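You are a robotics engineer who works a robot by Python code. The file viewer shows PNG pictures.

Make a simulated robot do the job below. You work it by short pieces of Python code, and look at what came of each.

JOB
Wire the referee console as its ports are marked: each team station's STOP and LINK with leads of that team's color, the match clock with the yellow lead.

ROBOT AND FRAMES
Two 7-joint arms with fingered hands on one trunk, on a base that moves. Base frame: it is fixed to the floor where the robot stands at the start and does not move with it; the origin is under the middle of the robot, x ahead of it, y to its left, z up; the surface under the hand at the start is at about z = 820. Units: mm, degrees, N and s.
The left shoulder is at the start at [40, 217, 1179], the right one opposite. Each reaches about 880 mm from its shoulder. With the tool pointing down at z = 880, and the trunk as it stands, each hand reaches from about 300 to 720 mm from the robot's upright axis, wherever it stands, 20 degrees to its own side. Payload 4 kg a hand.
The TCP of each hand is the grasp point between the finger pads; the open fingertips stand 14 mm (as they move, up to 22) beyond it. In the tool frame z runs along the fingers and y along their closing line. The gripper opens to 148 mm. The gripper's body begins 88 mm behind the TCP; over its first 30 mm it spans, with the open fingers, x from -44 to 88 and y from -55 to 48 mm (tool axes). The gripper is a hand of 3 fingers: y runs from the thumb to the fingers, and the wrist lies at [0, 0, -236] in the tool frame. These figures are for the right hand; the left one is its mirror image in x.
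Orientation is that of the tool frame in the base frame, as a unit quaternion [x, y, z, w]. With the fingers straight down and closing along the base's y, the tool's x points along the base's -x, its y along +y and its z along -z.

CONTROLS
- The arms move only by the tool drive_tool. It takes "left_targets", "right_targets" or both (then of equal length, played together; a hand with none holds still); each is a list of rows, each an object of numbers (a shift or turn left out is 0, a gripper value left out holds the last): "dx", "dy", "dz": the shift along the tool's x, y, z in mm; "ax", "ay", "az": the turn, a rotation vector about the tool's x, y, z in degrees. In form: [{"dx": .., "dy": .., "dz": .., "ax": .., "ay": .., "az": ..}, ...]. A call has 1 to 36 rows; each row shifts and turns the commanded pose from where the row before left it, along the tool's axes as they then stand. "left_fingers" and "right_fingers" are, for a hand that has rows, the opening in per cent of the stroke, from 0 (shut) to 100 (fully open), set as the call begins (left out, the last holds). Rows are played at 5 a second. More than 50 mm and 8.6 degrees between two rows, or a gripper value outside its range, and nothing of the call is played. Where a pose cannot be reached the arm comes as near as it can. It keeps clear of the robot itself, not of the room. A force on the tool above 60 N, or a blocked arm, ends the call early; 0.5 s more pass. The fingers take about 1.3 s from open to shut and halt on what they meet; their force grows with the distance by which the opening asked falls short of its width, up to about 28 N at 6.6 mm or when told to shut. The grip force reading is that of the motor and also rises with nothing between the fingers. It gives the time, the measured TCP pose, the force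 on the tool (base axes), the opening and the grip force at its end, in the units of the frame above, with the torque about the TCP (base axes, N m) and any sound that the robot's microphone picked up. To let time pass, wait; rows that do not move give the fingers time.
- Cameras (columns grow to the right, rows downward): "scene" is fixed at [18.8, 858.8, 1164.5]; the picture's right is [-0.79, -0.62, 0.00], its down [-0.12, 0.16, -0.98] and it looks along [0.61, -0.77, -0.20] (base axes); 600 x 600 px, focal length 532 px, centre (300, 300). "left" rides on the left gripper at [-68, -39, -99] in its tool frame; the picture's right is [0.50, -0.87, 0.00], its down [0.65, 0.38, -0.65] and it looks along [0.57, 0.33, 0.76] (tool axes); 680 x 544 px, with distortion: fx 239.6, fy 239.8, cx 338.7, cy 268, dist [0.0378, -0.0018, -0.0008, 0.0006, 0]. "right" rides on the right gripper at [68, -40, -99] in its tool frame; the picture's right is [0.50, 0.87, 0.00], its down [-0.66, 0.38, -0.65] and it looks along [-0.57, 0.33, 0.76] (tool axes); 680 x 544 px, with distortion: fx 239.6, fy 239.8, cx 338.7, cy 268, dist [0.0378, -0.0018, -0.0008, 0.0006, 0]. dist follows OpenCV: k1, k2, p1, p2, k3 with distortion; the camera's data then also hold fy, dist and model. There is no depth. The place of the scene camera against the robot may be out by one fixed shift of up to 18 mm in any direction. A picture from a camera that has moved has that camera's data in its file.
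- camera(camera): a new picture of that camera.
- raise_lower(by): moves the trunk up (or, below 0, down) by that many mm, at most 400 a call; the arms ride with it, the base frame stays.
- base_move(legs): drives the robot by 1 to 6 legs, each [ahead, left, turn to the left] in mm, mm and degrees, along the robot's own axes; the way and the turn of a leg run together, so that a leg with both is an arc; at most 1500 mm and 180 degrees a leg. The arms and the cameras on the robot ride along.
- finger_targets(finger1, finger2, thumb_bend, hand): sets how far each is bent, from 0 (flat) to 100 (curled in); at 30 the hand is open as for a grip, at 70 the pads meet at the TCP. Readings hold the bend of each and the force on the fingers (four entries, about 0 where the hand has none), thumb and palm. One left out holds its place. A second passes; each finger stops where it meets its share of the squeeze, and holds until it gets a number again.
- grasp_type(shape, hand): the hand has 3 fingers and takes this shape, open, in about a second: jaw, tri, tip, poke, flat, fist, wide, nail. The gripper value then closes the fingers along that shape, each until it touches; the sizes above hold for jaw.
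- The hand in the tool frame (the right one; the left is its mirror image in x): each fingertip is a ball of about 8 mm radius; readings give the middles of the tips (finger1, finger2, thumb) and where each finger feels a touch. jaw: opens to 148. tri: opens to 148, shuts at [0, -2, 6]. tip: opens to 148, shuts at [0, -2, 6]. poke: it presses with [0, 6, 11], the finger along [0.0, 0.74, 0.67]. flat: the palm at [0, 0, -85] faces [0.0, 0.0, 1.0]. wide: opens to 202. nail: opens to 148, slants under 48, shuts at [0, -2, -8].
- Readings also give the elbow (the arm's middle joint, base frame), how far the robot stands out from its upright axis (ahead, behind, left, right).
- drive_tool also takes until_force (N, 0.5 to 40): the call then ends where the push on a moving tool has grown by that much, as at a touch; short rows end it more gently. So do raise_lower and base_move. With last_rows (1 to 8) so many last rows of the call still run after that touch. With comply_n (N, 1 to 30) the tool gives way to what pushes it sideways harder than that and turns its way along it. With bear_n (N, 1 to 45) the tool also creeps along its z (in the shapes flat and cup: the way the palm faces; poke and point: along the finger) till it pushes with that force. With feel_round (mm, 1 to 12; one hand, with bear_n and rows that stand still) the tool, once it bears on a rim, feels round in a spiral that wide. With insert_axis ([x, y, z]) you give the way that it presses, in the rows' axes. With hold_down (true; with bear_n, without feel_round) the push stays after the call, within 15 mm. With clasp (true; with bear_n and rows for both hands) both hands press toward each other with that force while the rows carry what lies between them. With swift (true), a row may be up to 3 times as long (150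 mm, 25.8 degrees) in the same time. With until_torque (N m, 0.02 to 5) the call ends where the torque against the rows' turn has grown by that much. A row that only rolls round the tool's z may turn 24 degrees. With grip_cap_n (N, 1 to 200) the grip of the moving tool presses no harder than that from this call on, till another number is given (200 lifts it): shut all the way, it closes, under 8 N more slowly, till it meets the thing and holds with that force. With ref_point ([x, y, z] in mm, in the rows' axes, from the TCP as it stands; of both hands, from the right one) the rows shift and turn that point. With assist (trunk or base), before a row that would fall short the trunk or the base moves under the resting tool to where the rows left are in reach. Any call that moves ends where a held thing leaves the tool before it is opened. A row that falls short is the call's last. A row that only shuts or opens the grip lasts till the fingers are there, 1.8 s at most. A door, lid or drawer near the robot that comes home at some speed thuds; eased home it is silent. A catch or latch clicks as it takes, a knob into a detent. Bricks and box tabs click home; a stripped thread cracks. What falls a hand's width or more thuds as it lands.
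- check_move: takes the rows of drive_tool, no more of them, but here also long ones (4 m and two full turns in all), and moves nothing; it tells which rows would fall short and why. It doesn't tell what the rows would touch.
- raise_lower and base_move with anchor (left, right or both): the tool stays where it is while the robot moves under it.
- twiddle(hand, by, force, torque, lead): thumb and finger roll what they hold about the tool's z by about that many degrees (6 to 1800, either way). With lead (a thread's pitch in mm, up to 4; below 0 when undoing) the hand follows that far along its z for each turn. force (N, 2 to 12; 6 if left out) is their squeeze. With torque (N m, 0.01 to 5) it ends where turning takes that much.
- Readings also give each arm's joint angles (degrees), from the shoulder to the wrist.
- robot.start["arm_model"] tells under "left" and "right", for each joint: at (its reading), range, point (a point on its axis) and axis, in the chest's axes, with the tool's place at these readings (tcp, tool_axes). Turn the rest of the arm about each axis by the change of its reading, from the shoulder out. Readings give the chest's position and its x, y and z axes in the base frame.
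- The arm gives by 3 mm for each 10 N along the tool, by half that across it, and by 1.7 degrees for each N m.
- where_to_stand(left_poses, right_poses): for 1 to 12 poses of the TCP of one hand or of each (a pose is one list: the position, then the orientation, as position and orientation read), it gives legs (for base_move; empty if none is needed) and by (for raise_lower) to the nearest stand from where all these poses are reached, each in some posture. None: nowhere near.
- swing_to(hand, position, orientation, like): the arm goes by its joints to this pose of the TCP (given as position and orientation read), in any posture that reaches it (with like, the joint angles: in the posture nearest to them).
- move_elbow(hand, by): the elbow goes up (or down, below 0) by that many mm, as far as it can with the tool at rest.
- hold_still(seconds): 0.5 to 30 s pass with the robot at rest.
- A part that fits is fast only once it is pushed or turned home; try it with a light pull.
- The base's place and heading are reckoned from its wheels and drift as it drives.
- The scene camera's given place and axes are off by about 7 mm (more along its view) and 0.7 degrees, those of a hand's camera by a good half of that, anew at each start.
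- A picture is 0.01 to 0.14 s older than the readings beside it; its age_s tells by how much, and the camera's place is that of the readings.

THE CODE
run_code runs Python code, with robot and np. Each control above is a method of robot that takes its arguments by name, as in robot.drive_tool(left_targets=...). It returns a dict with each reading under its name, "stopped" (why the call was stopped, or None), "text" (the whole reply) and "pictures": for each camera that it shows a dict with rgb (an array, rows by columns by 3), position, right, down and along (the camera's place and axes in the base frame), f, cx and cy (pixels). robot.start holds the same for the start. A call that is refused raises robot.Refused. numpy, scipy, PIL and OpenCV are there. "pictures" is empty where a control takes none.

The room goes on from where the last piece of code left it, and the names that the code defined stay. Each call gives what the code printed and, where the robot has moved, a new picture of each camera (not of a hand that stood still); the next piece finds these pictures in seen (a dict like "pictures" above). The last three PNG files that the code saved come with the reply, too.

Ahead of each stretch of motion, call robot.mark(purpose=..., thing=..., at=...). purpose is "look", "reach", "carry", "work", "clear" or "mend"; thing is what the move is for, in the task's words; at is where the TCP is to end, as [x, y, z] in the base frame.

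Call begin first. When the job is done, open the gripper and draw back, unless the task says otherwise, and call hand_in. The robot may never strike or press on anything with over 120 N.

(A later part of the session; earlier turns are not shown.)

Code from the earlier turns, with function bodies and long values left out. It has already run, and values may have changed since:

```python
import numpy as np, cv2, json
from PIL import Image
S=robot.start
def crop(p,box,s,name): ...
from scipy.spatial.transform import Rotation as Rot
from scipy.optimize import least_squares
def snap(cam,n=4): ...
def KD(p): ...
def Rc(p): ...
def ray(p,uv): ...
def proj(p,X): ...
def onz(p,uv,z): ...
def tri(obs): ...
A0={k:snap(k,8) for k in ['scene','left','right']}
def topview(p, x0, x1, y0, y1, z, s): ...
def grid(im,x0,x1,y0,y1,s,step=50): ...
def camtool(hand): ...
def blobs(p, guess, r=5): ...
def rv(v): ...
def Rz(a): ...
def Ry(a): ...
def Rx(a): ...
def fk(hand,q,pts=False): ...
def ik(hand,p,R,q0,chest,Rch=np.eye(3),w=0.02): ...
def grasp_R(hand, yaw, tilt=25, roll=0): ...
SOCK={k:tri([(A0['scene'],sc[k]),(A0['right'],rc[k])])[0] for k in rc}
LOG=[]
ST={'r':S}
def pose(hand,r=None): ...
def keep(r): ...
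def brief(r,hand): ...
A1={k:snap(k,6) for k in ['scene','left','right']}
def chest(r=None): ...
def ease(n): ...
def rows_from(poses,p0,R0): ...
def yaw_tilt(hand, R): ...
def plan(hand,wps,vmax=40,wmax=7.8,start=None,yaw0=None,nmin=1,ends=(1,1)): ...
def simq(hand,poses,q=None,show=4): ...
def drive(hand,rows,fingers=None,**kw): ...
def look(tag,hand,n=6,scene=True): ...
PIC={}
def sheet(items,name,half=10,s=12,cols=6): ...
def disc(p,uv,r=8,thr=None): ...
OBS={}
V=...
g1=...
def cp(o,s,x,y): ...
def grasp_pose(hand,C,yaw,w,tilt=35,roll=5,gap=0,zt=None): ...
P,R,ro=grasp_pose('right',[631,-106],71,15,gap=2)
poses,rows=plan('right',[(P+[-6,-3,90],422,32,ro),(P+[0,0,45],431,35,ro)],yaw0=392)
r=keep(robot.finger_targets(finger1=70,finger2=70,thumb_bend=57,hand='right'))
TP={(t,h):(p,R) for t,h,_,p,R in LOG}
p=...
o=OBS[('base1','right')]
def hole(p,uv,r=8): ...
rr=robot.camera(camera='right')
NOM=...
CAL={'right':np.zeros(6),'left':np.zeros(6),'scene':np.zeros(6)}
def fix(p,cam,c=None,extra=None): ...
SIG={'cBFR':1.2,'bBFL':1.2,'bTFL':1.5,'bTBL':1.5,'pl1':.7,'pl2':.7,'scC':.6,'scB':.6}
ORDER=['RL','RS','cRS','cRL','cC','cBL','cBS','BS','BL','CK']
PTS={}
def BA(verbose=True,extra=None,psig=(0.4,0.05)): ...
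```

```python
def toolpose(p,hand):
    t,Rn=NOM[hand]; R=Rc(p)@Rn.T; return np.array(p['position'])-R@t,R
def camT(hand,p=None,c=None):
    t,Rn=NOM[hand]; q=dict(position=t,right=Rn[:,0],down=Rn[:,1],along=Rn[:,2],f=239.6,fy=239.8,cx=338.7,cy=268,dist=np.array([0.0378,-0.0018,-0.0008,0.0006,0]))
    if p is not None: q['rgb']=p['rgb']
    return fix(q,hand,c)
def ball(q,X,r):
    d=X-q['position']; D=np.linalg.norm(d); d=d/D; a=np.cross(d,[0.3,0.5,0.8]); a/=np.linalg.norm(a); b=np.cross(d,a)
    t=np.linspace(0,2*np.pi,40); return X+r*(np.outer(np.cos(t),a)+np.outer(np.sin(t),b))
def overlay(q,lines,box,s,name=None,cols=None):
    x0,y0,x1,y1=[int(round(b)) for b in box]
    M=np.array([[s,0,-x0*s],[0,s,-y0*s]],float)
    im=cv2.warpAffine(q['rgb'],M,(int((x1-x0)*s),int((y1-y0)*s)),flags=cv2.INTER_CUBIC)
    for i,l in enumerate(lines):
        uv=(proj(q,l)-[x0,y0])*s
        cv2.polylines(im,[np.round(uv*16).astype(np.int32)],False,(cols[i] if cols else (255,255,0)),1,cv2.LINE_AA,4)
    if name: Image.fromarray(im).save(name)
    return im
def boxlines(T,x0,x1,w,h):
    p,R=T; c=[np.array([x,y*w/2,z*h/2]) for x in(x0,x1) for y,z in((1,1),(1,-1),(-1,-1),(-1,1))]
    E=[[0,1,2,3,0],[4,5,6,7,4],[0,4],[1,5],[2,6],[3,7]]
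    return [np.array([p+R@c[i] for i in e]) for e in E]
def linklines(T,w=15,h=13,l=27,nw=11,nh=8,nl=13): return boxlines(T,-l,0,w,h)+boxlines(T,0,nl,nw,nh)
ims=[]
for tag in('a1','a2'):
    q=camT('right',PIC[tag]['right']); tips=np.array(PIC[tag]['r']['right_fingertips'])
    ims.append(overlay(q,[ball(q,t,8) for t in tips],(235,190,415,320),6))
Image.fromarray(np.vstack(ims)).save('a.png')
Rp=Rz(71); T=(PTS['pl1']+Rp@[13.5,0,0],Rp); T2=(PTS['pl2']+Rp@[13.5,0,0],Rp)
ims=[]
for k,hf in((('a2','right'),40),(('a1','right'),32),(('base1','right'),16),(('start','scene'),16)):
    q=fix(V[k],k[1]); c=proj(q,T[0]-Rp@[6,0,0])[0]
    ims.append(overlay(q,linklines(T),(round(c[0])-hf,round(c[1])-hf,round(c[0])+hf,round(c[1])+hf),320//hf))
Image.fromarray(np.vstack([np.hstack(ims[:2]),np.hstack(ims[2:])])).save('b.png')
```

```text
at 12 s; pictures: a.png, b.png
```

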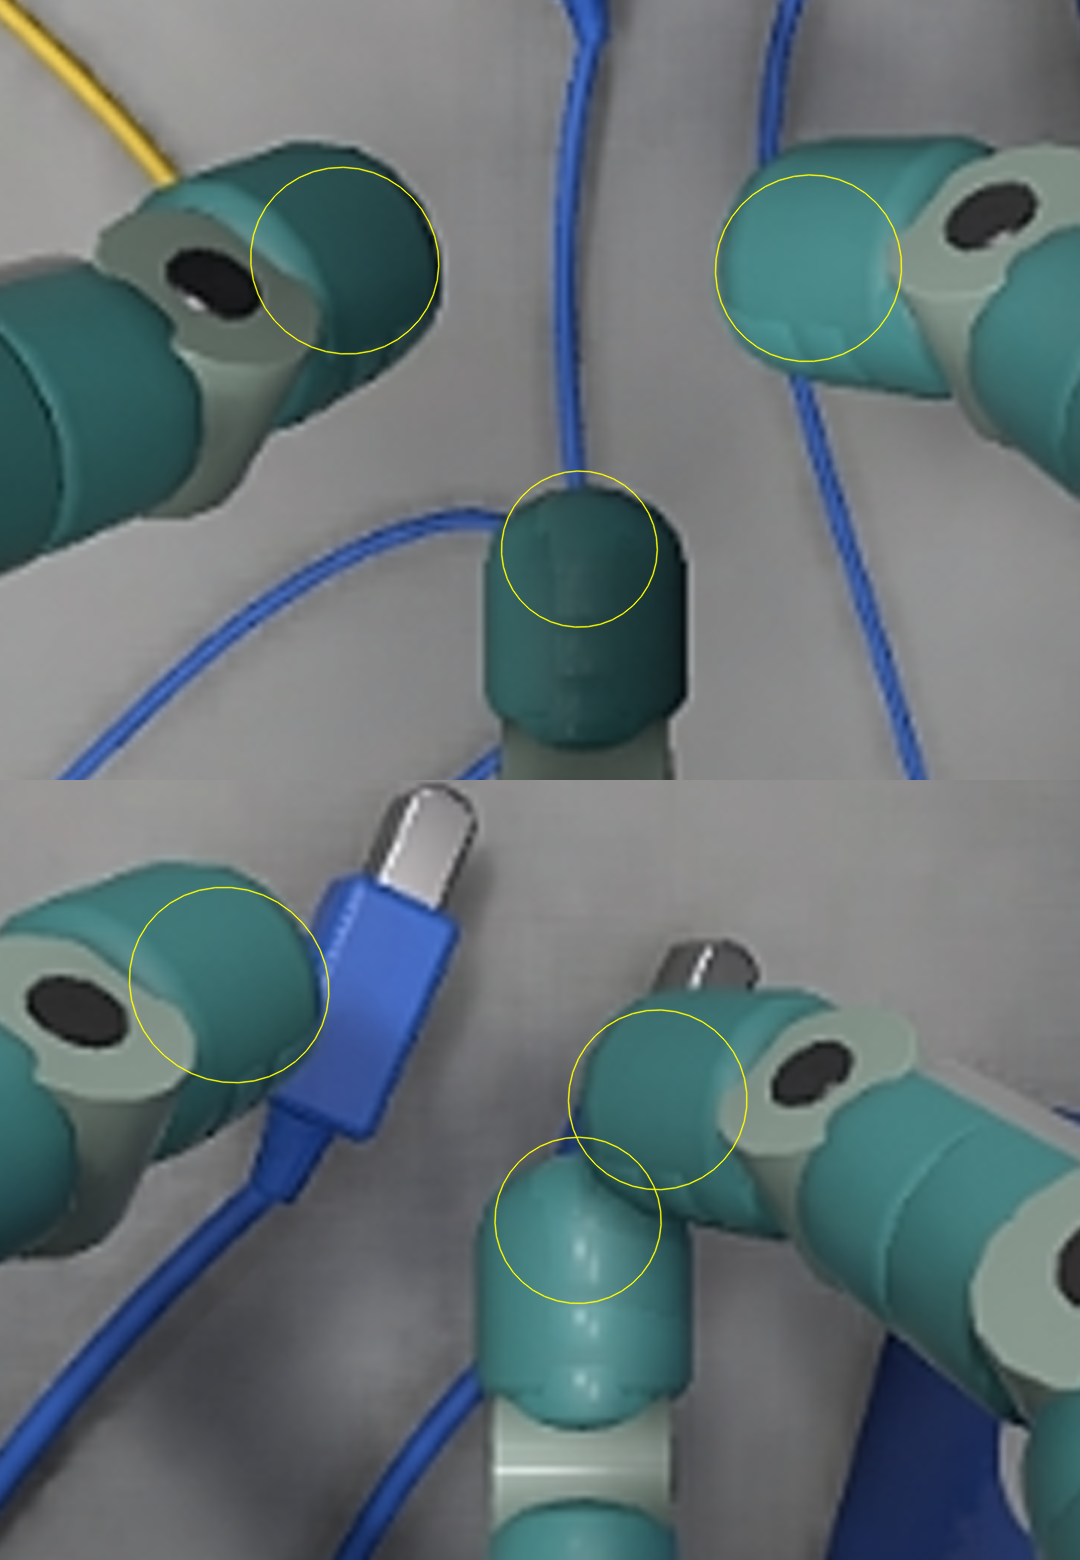

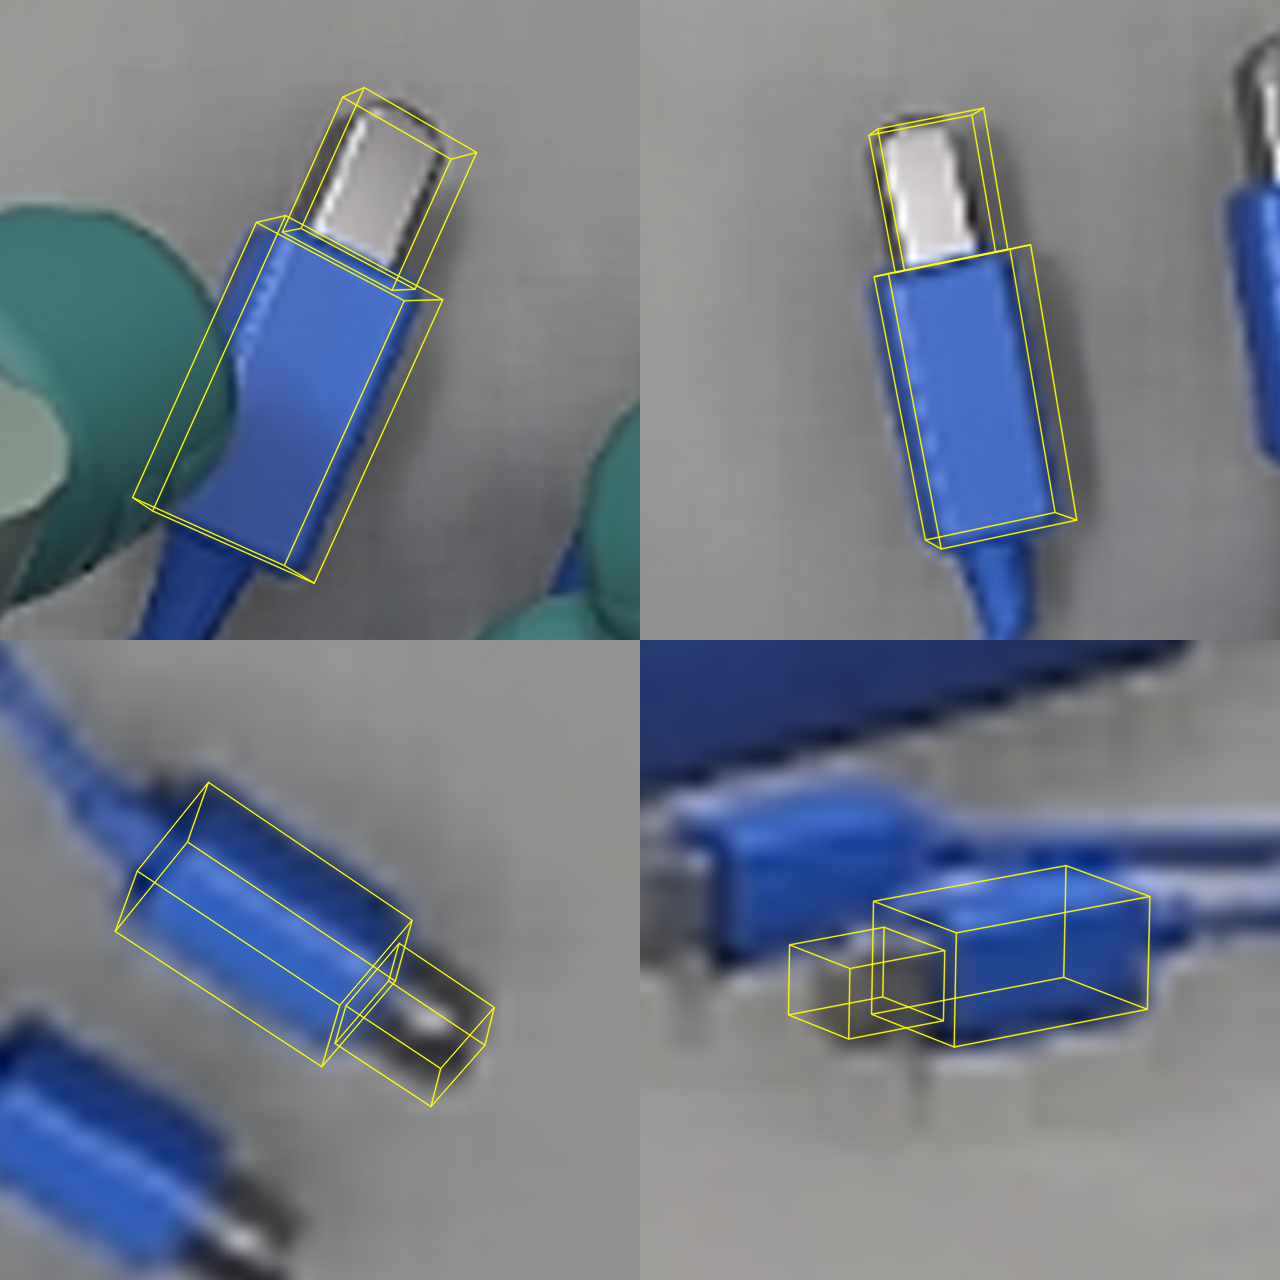

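```python
d=PTS['RL']-PTS['BL']; YAW=np.degrees(np.arctan2(-d[0],d[1])); print(YAW); N=Rz(YAW)@[1,0,0]; L=Rz(YAW)@[0,1,0]; Z=np.array([0,0,1.])
def planeview(q,O,ex,ey,hx,hy,s):
    a=np.arange(-hx,hx,1/s); b=np.arange(-hy,hy,1/s); Aa,Bb=np.meshgrid(a,b)
    W=O+Aa[...,None]*ex+Bb[...,None]*ey
    uv=proj(q,W.reshape(-1,3)).astype(np.float32)
    im=cv2.remap(q['rgb'],uv[:,0].reshape(Aa.shape),uv[:,1].reshape(Aa.shape),cv2.INTER_CUBIC)
    for k in range(-int(hx),int(hx)+1):
        c=int((k+hx)*s); cv2.line(im,(c,0),(c,10 if k%5==0 else 4),(0,255,0),1)
    for k in range(-int(hy),int(hy)+1):
        c=int((k+hy)*s); cv2.line(im,(0,c),(10 if k%5==0 else 4,c),(0,255,0),1)
    cx,cy=int(hx*s),int(hy*s); cv2.line(im,(cx-4,cy),(cx+4,cy),(0,255,0),1); cv2.line(im,(cx,cy-4),(cx,cy+4),(0,255,0),1)
    return im
q2=fix(V[('a2','right')],'right'); q1=fix(V[('a1','right')],'right'); qs=fix(A0['scene'],'scene'); qb=fix(A1['right'],'right')
Image.fromarray(np.hstack([planeview(q2,PTS['BL'],-L,-Z,15,15,14),planeview(q2,PTS['cBS'],-L,-Z,15,15,14),planeview(qs,PTS['RL'],-L,-Z,15,15,14)])).save('a.png')
F=Rz(71)@[1,0,0]; G=Rz(71)@[0,1,0]
q0=fix(A0['right'],'right',extra=np.array([-.81,.75,0,0,0,-.17]))
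c,_=tri([(q0,cp((260,35),8,645,795)),(fix(A0['left'],'left',extra=np.array([-.81,.75,0,0,0,-.17])),cp((280,50),3,938,183))]); print(c)
Image.fromarray(np.hstack([planeview(q2,PTS['pl1']+7*F,-G,-F,15,30,12),planeview(q1,PTS['pl1']+7*F,-G,-F,15,30,12),planeview(q1,PTS['pl2']+7*F,-G,-F,15,30,12),planeview(q0,c+[0,-7,0],np.array([-1.,0,0]),np.array([0,1.,0]),15,30,12)])).save('b.png')
Image.fromarray(np.vstack([planeview(qs,PTS['pl1']+7*F,-F,-Z,40,20,12),planeview(qb,PTS['pl1']+7*F,-F,-Z,40,20,12)])).save('c.png')
for X_ in (PTS['pl1'],PTS['pl2']):
  for q in(q2,q1,qb,qs): 
    v=q['position']-X_; print(np.array([v@F,v@G,v[2]]))
```

```text
-7.616247691186231
[ 366.12 -124.51  833.41]
[ -8.9   33.87 171.42]
[ 12.67  39.88 274.58]
[-94.97 295.32 471.35]
[705.74 898.28 329.53]
[ -9.87  72.34 170.7 ]
[ 11.71  78.36 273.86]
[-95.94 333.8  470.63]
[704.78 936.75 328.81]
at 12 s; pictures: a.png, b.png, c.png
```

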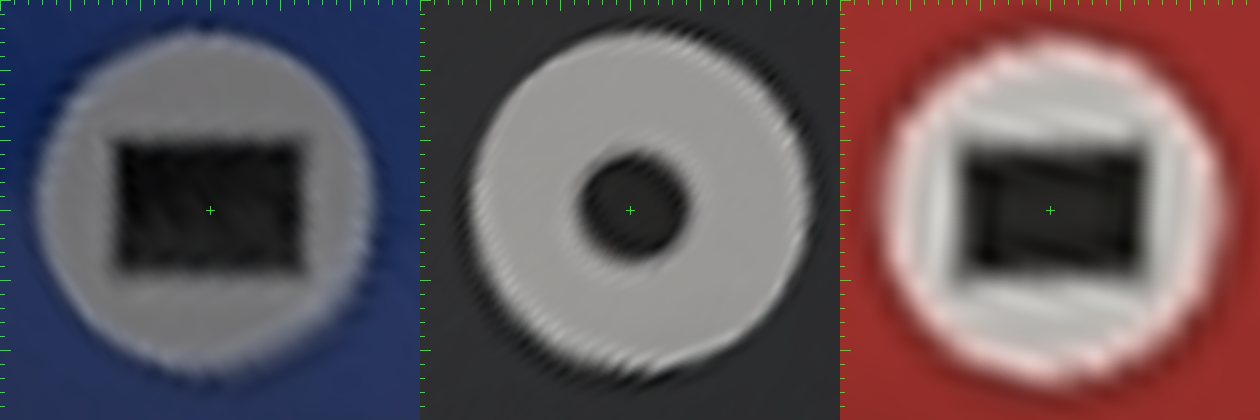

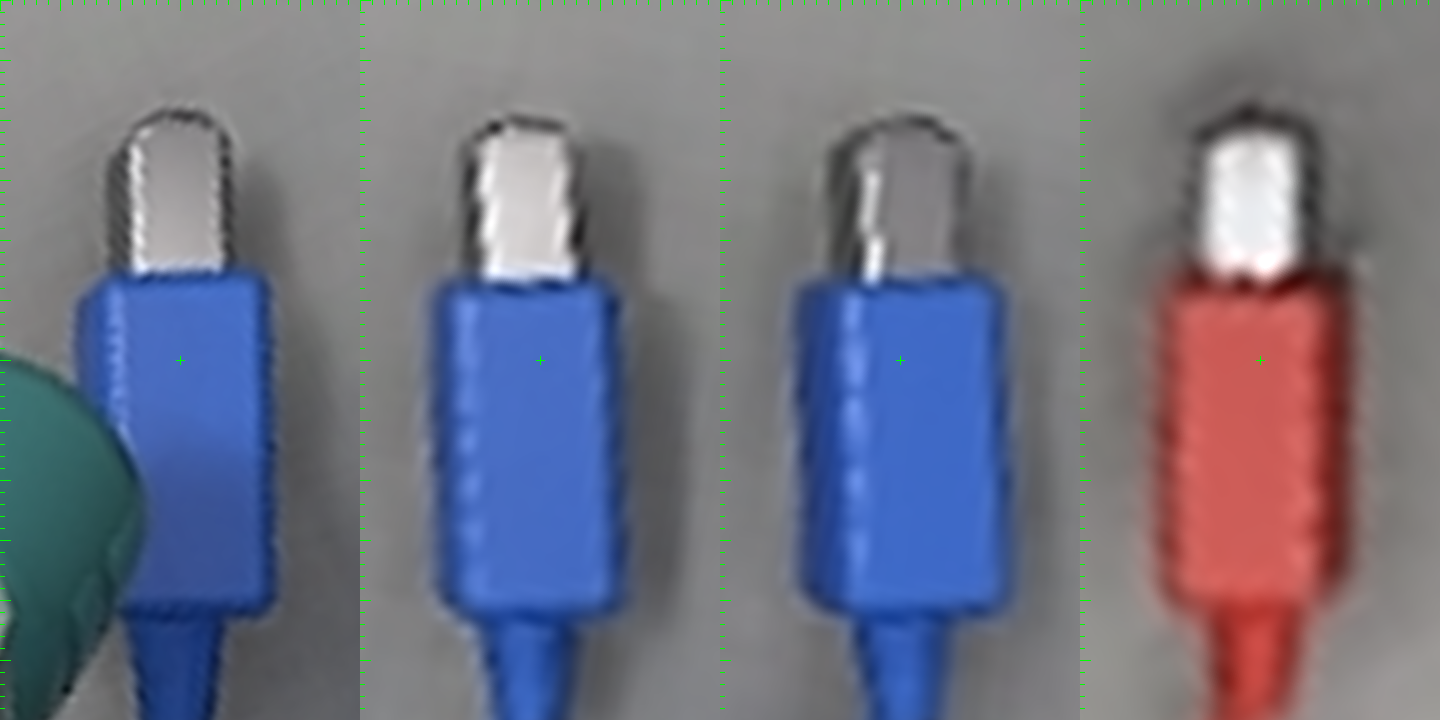

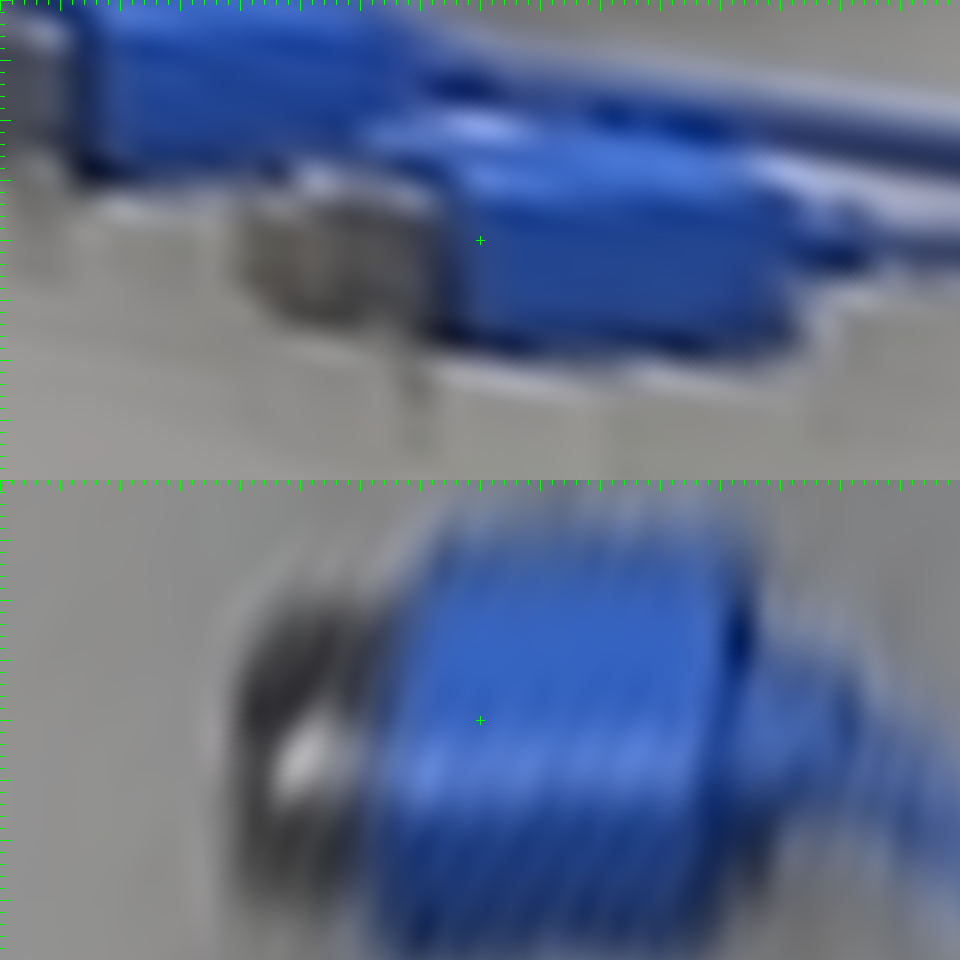

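```python
import matplotlib; matplotlib.use('Agg'); import matplotlib.pyplot as plt
ODO=np.array([-.81,.75,0,0,0,-.17])
ql0=fix(A0['left'],'left',extra=ODO); ql1=fix(A1['left'],'left'); 
def profile(q,O,F,a0,a1,half=16):
    v=q['position']-O; v=v-(v@F)*F; v/=np.linalg.norm(v); e=np.cross(F,v)
    t=np.arange(-half,half,.1); a=np.linspace(a0,a1,12)
    W=O+a[:,None,None]*F+t[None,:,None]*e
    uv=proj(q,W.reshape(-1,3)).astype(np.float32)
    im=cv2.remap(q['rgb'].astype(np.float32),uv[:,0].reshape(12,-1),uv[:,1].reshape(12,-1),cv2.INTER_CUBIC).mean(0)
    G=np.cross([0,0,1],F)
    return t,im,np.degrees(np.arctan2(v@G,v[2]))
F=Rz(71.5)@[1,0,0]
cr1=onz(q0,cp((260,35),8,645,795),829); cr2=onz(q0,cp((260,35),8,552,965),829); print(cr1,cr2)
Fr=np.array([0,-1.,0])
items=[(q2,PTS['pl1'],F,'a2'),(q1,PTS['pl1'],F,'a1'),(q1,PTS['pl2'],F,'a1-2'),(qb,PTS['pl1'],F,'b1'),(qb,PTS['pl2'],F,'b1-2'),(q0,PTS['pl1'],F,'st'),(qs,PTS['pl1'],F,'scene'),(qs,PTS['pl2'],F,'scene2'),(q0,cr1,Fr,'red st'),(qb,cr1,Fr,'red b1'),(ql0,cr1,Fr,'red left'),(ql0,cr2,Fr,'red2 left')]
fig,ax=plt.subplots(4,3,figsize=(16,13))
for a,(q,O,F_,nm) in zip(ax.ravel(),items):
    t,im,ang=profile(q,O,F_,-7,7); a.plot(t,im[:,1],'b'); 
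    t,im,ang=profile(q,O,F_,18,23); a.plot(t,im[:,1],'k'); a.set_title('%s %.0f'%(nm,ang)); a.set_xticks(range(-16,17,2)); a.grid()
plt.tight_layout(); plt.savefig('a.png',dpi=90); plt.close()
Image.fromarray(np.hstack([planeview(qs,cr1-14*Fr,np.array([-1.,0,0]),-Z,25,25,12),planeview(qs,cr2-14*Fr,np.array([-1.,0,0]),-Z,25,25,12)])).save('b.png')
crop(A0['left'],(565,50,640,135),14,'c.png')
```

```text
Traceback (most recent call last):
  File "code19", line 2, in <module>
    import matplotlib; matplotlib.use('Agg'); import matplotlib.pyplot as plt
    ^^^^^^^^^^^^^^^^^
ModuleNotFoundError: No module named 'matplotlib'
at 12 s; pictures: none, as the robot has not moved
```

```python
ODO=np.array([-.81,.75,0,0,0,-.17])
ql0=fix(A0['left'],'left',extra=ODO); ql1=fix(A1['left'],'left'); 
def profile(q,O,F,a0,a1,half=16):
    v=q['position']-O; v=v-(v@F)*F; v/=np.linalg.norm(v); e=np.cross(F,v)
    t=np.arange(-half,half,.1); a=np.linspace(a0,a1,12)
    W=O+a[:,None,None]*F+t[None,:,None]*e
    uv=proj(q,W.reshape(-1,3)).astype(np.float32)
    im=cv2.remap(q['rgb'].astype(np.float32),uv[:,0].reshape(12,-1),uv[:,1].reshape(12,-1),cv2.INTER_CUBIC).mean(0)
    G=np.cross([0,0,1],F)
    return t,im,np.degrees(np.arctan2(v@G,v[2]))
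F=Rz(71.5)@[1,0,0]
cr1=onz(q0,cp((260,35),8,645,795),829); cr2=onz(q0,cp((260,35),8,552,965),829); print(cr1,cr2)
Fr=np.array([0,-1.,0])
items=[(q2,PTS['pl1'],F,'a2'),(q1,PTS['pl1'],F,'a1'),(q1,PTS['pl2'],F,'a1-2'),(qb,PTS['pl1'],F,'b1'),(qb,PTS['pl2'],F,'b1-2'),(q0,PTS['pl1'],F,'st'),(qs,PTS['pl1'],F,'scene'),(qs,PTS['pl2'],F,'scene2'),(q0,cr1,Fr,'red st'),(qb,cr1,Fr,'red b1'),(ql0,cr1,Fr,'red left'),(ql0,cr2,Fr,'red2 left')]
tiles=[]
for (q,O,F_,nm) in items:
    T_=np.full((300,480,3),255,np.uint8)
    for k in range(-16,17,2):
        cv2.line(T_,((k+16)*15,0),((k+16)*15,300),(220,220,220),1)
        if k%4==0: cv2.putText(T_,str(k),((k+16)*15-6,296),0,.4,(0,0,0),1)
    for (a0,a1,col,ch) in((-7,7,(0,0,255),0 if 'red' not in nm else 1),(18,23,(0,0,0),1)):
        t,im,ang=profile(q,O,F_,a0,a1)
        cv2.polylines(T_,[np.c_[(t+16)*15,280-im[:,ch]].astype(np.int32)],False,col,1,cv2.LINE_AA)
    cv2.putText(T_,'%s %.0f'%(nm,ang),(5,15),0,.5,(255,0,0),1); tiles.append(T_)
Image.fromarray(np.vstack([np.hstack(tiles[i:i+3]) for i in range(0,12,3)])).save('a.png')
Image.fromarray(np.hstack([planeview(qs,cr1-14*Fr,np.array([-1.,0,0]),-Z,25,25,12),planeview(qs,cr2-14*Fr,np.array([-1.,0,0]),-Z,25,25,12)])).save('b.png')
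crop(A0['left'],(565,50,640,135),14,'c.png')
```

```text
[ 366.96 -124.06  829.  ] [ 407.17 -125.28  829.  ]
at 12 s; pictures: a.png, b.png, c.png
```

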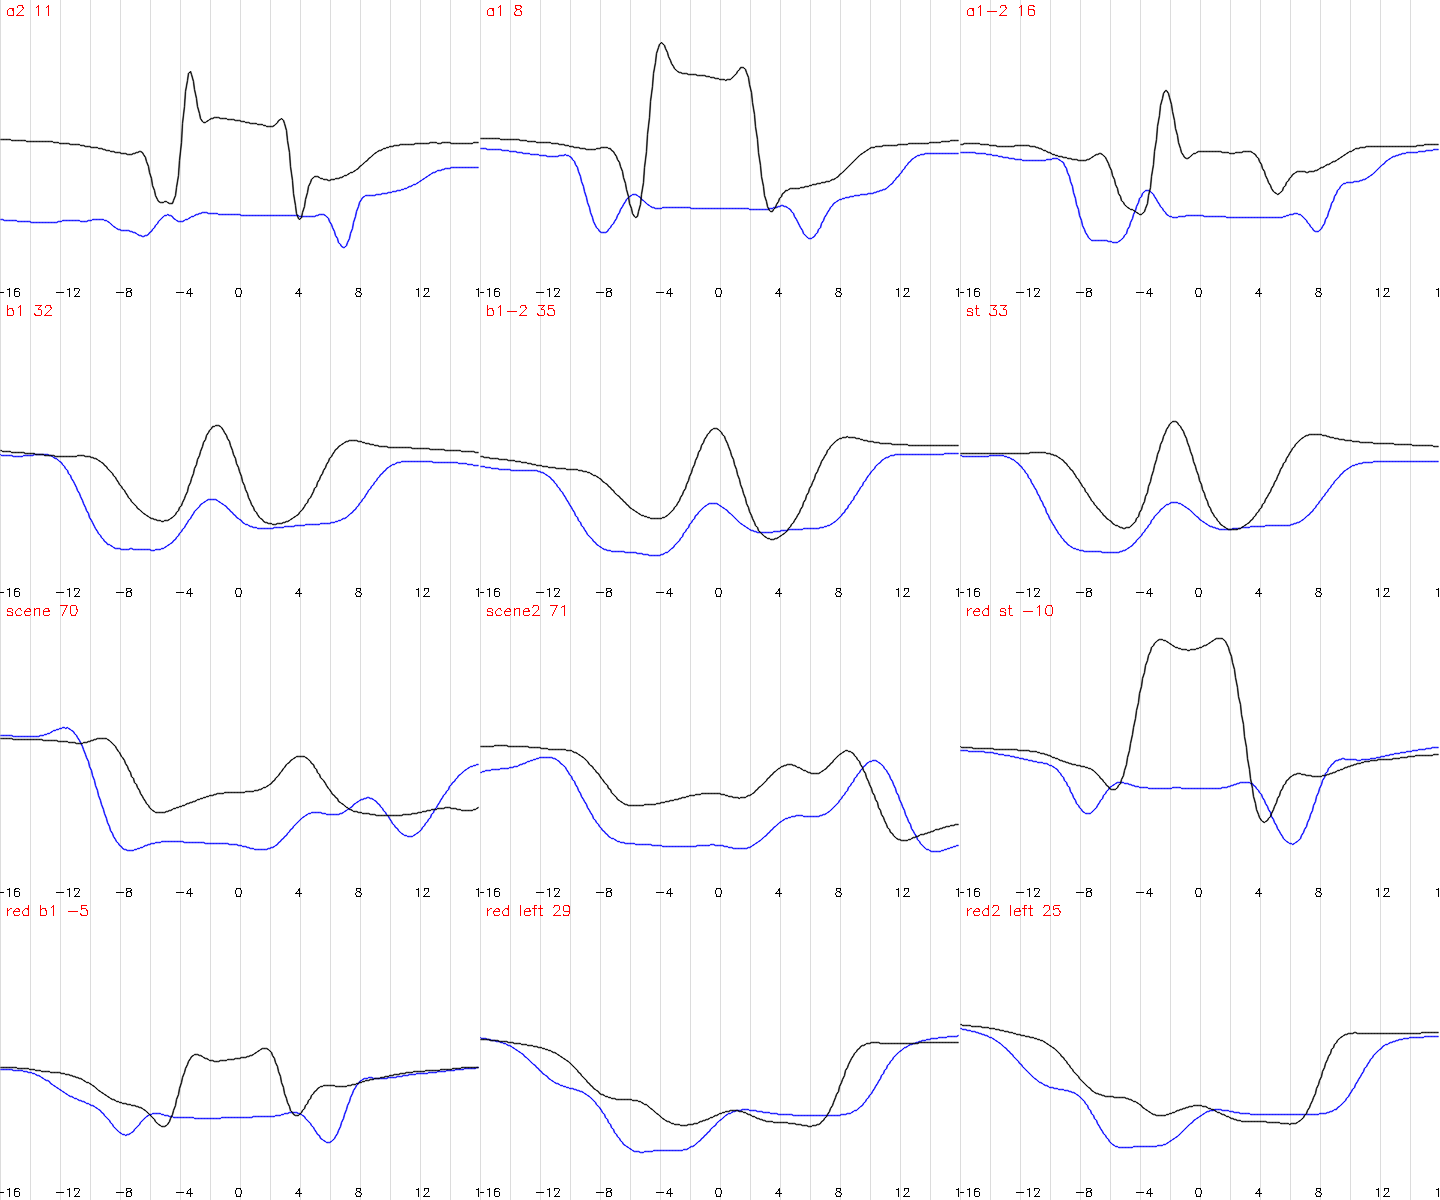

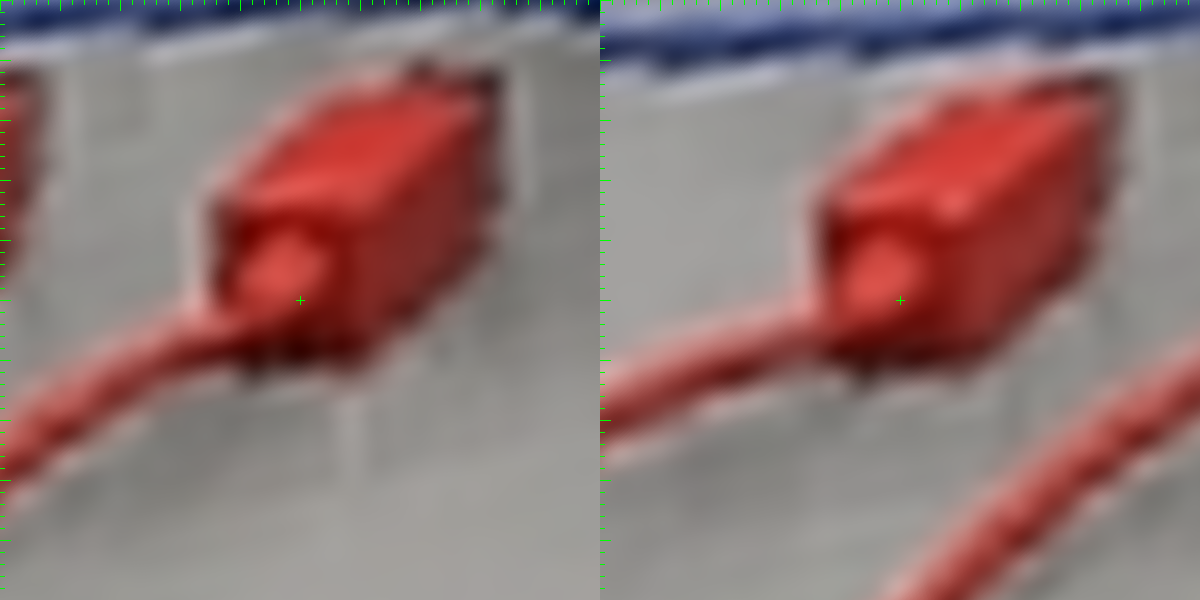

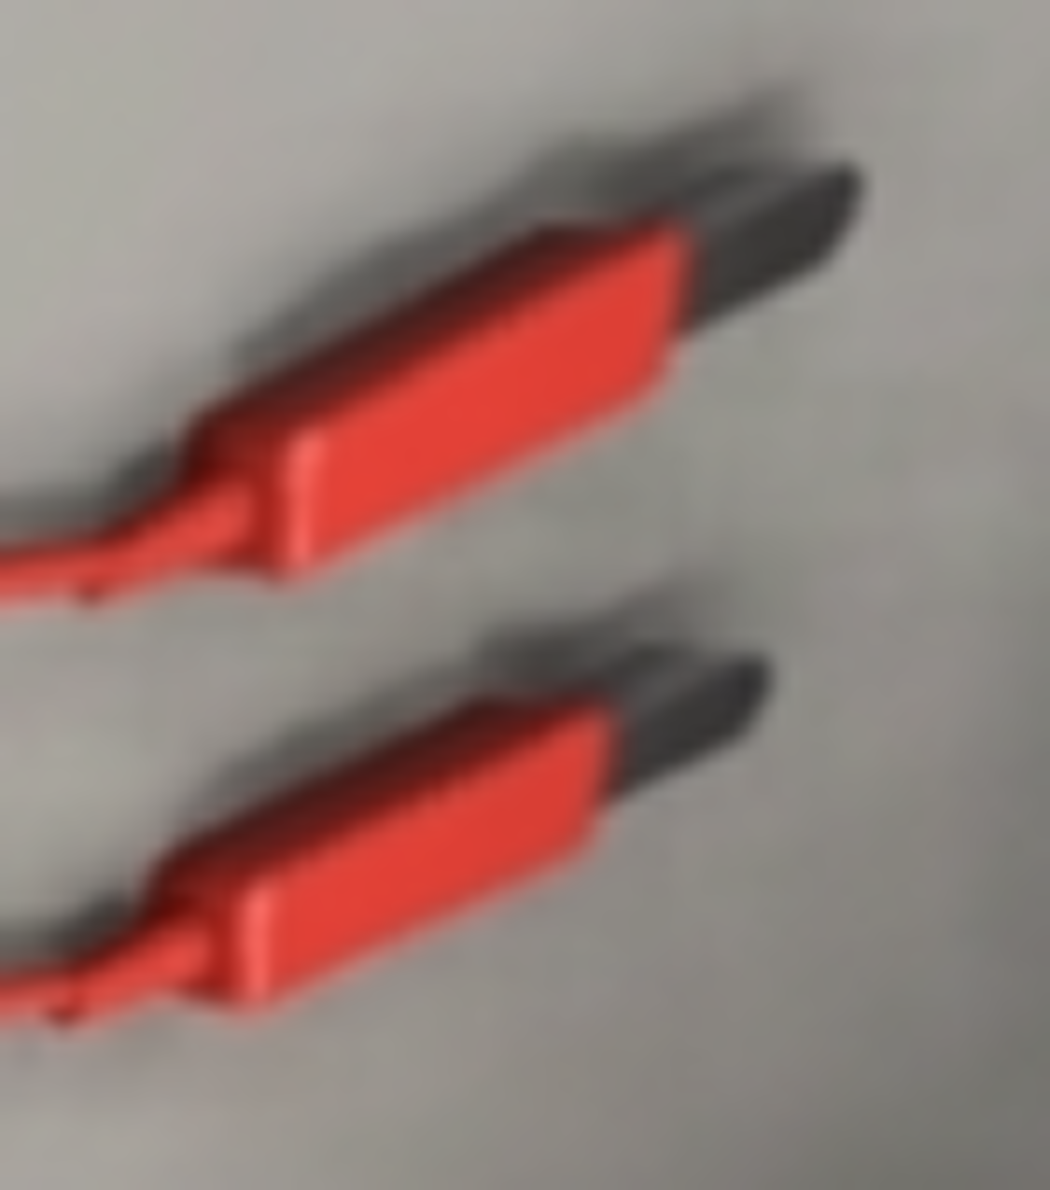

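```python
def tipsw(hand,r=None):
    r=r or ST['r']; p,R=pose(hand,r); return p+np.array(r[hand+'_fingertips'])@R.T
def go(hand,wps,fingers=None,vmax=40,wmax=7.8,nmin=1,still=0,ends=(1,1),yaw0=None,**kw):
    poses,rows=plan(hand,wps,vmax=vmax,wmax=wmax,nmin=nmin,ends=ends,yaw0=yaw0)
    rows+= [dict(dx=0.)]*still
    while len(rows)>36:
        drive(hand,rows[:30],fingers,**kw); rows=rows[30:]
        if ST['r']['stopped']: return ST['r']
    return drive(hand,rows,fingers,**kw)
def lin(hand,steps,fingers=None,still=0,**kw):
    """steps: world shifts, one per row"""
    p,R=pose(hand); rows=[dict(zip(('dx','dy','dz'),map(float,R.T@np.array(s,float)))) for s in steps]+[dict(dx=0.)]*still
    return drive(hand,rows,fingers,**kw)
def short(hand,r=None):
    r=r or ST['r']; p,R=pose(hand,r)
    print('t',r['time'],'stop:',r['stopped'],'| p',p,'ytr',np.array(yaw_tilt(hand,R)),'F',r[hand+'_ft_force'],'mean',r.get(hand+'_mean force'),'T',r[hand+'_torque'])
    print('   bend',r[hand+'_bend'],'ff',r[hand+'_finger forces'],'grip',r[hand+'_grasp_force'],'tips',r[hand+'_fingertips'])
    for k in r:
        if k not in S and 'mean force' not in k: print('   +',k,r[k])
yp=72.; F=Rz(yp)@[1,0,0]; G=Rz(yp)@[0,1,0]
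C1=PTS['pl1']+.4*G
TH=np.array([0.2,-33.6,5.6]); R=grasp_R('right',yp,35,-15)
T0=C1-2*F+3*G; T0[2]=850
robot.mark(purpose='work',thing='blue LINK plug: roll it a quarter turn to match the port',at=[float(a) for a in T0-R@TH])
r=go('right',[(T0-R@TH,yp,35,-15)],vmax=12,wmax=3,still=2); short('right'); print(tipsw('right'))
p=look('a3','right')
crop(p,(220,140,420,320),6,'a.png'); crop(PIC['a3']['scene'],(310,290,390,360),12,'b.png')
```

```text
t 13.4 stop: None | p [ 656.2 -114.5  864.1] ytr [ 72.02  34.85 -15.12] F [0.4, -0.8, -0.7] mean [0.3, 0.13, -0.3] T [0.01, 0.02, -0.04]
   bend [69.0, 69.0, 56.0] ff [0.0, 0.1, 0.0, 0.0, 0.1, 0.0] grip 0.1 tips [[8.0, 3.4, 6.2], [-8.0, 4.2, 6.5], [0.2, -33.6, 5.6]]
   + right joints allow a turn about the tool's z of [330.0, -20.0]
[[ 662.57 -105.94  864.49]
 [ 661.63 -119.26  855.63]
 [ 627.5  -101.65  851.01]]
at 13 s; pictures: scene, right, a.png, b.png
```

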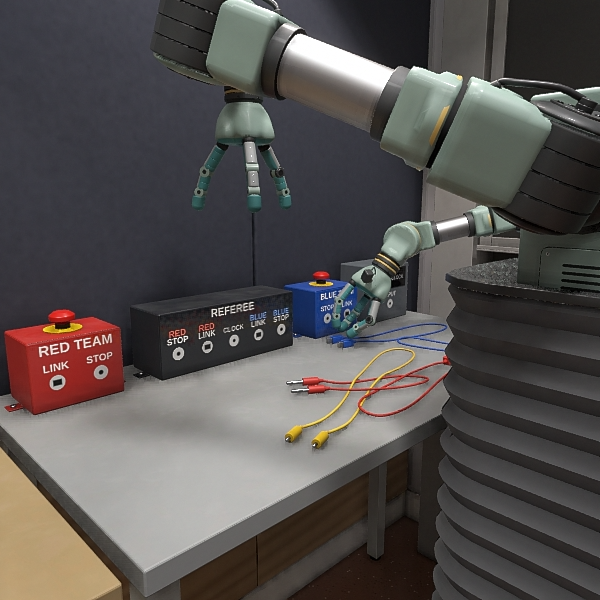

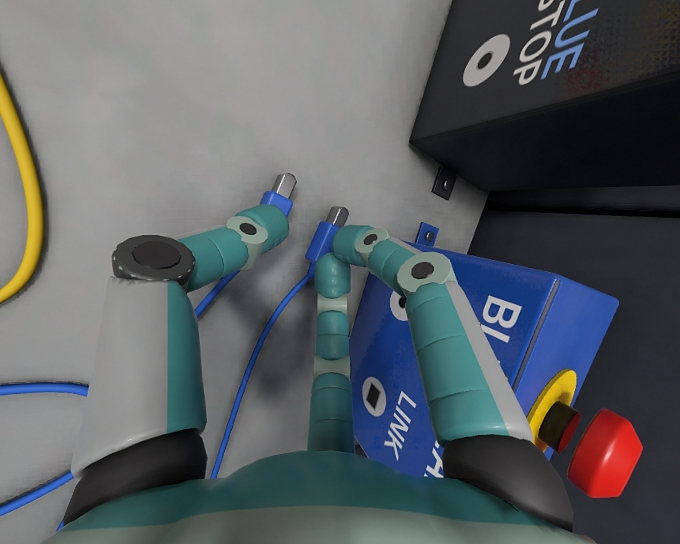

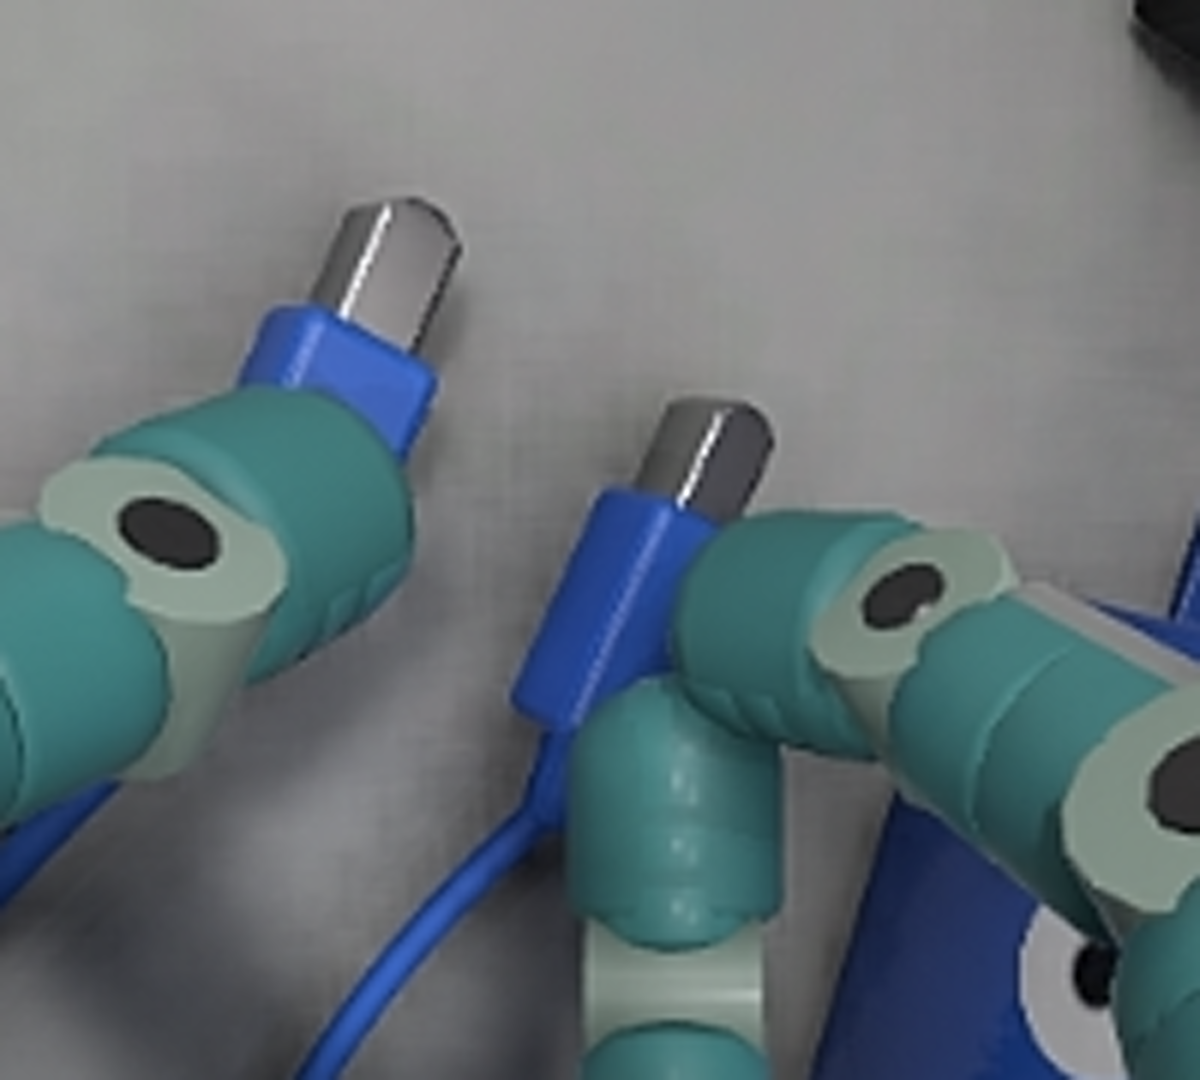

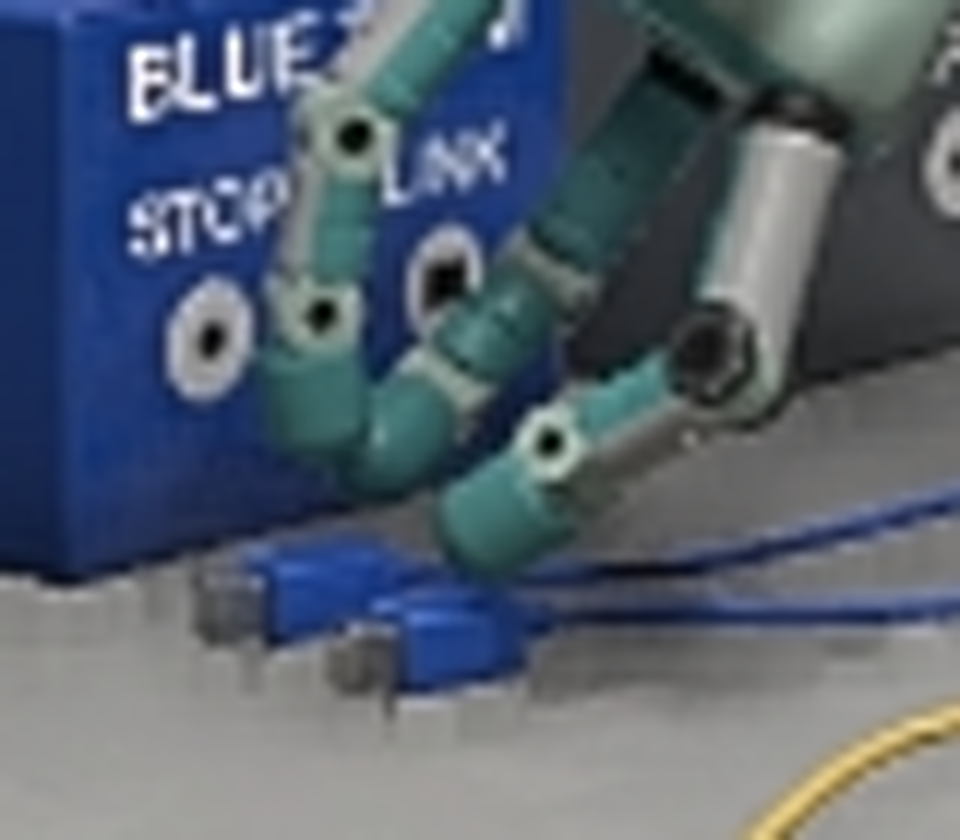

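```python
V[('a3','right')]=PIC['a3']['right']; p=V[('a3','right')]
q3=fix(p,'right')
OBS[('a3','right')]={'cBS':hole(p,proj(q3,PTS['cBS'])[0],12),'BL':hole(p,proj(q3,PTS['BL'])[0],16),'scB':np.array([429.5,236.]),'scC':np.array([446.5,183.])}
sheet([(p,uv,n) for n,uv in OBS[('a3','right')].items()],'b.png',half=14,s=8,cols=4)
X=BA()
q3=fix(p,'right'); q2=fix(V[('a2','right')],'right')
C1=PTS['pl1']+.4*G; T=(C1+14*F,Rz(yp)); T2=(PTS['pl2']+14*F,Rz(yp))
LK=dict(w=14,h=14,l=28,nw=8.4,nh=12,nl=14)
Image.fromarray(np.hstack([overlay(q3,linklines(T,**LK)+linklines(T2,**LK),(250,160,360,280),6),overlay(q2,linklines(T,**LK)+linklines(T2,**LK),(260,170,370,290),6)])).save('a.png')
print(toolpose(p,'right')[0],pose('right')[0])
```

```text
('start', 'scene') {'pl1': (-0.9, -0.1), 'pl2': (-0.7, -0.0)}
('start', 'right') {}
('base1', 'right') {'scC': (-0.3, 1.0), 'scB': (-0.7, 0.6)}
('a1', 'right') {'cBFR': (0.7, 0.2), 'pl1': (0.6, -0.4)}
('base1', 'left') {}
('a2', 'right') {'scC': (0.1, -0.6), 'cBFR': (-0.3, -0.6), 'pl1': (-1.0, 0.0)}
('a3', 'right') {'scC': (-0.3, 0.7)}
cost 17.239281812964094 98
right [ 2.92  0.22 -0.95  0.04  0.47 -0.03] +- [1.21 1.07 1.52 0.1  0.16 0.17]
left [ 0.63 -2.66 -2.42  0.33  0.    0.06] +- [1.56 2.19 1.98 0.29 0.24 0.23]
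scene [ 2.97  5.98 -3.86 -0.11  0.25 -0.01] +- [5.67 6.19 5.13 0.3  0.27 0.28]
odo [-0.57  0.64 -0.15]
{('start', 'right'): [0.01, -0.04, 0.05, 0.01, -0.0, 0.0], ('base1', 'right'): [0.06, 0.16, -0.01, -0.02, 0.01, -0.03], ('a1', 'right'): [0.28, 0.17, 0.05, -0.02, 0.02, 0.01], ('base1', 'left'): [0.02, -0.06, -0.06, 0.01, 0.0, 0.0], ('a2', 'right'): [-0.03, 0.22, -0.29, -0.01, 0.0, -0.01], ('a3', 'right'): [-0.25, -0.61, 0.17, 0.04, -0.02, 0.02]}
RL [798.05 473.03 866.78] +- [2.27 1.98 1.62]
RS [788.67 403.95 866.82] +- [2.03 1.71 1.62]
cRS [769.09 258.58 866.8 ] +- [1.59 1.27 1.63]
cRL [760.48 195.22 866.77] +- [1.34 1.14 1.62]
cC [751.87 131.85 866.73] +- [1.12 1.02 1.6 ]
cBL [743.25  68.49 866.67] +- [0.93 0.93 1.59]
cBS [734.62   5.12 866.61] +- [0.81 0.88 1.59]
BS [ 714.77 -140.27  866.71] +- [0.75 0.8  1.62]
BL [ 705.44 -209.85  866.96] +- [0.94 0.85 1.62]
CK [ 681.95 -383.31  866.77] +- [2.3  4.08 2.01]
bBFL [ 722.38 -101.93  822.05] +- [ 4.91  1.62 10.11]
bTBL [ 826.58 -115.85  935.84] +- [2.13 1.33 1.85]
bTFL [ 722.3  -102.06  934.08] +- [1.75 1.04 2.06]
cBFR [731.37 -30.48 823.67] +- [2.58 1.34 4.27]
pl1 [632.88 -99.48 829.68] +- [0.84 0.75 2.24]
pl2 [ 669.42 -111.08  830.45] +- [1.09 0.96 2.32]
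scB [775.79 -96.03 827.25] +- [1.69 0.92 2.25]
scC [782.6  -50.28 825.93] +- [1.57 0.91 2.09]
[ 657.63 -115.15  863.86] [ 656.2 -114.5  864.1]
at 13 s; pictures: b.png, a.png
```

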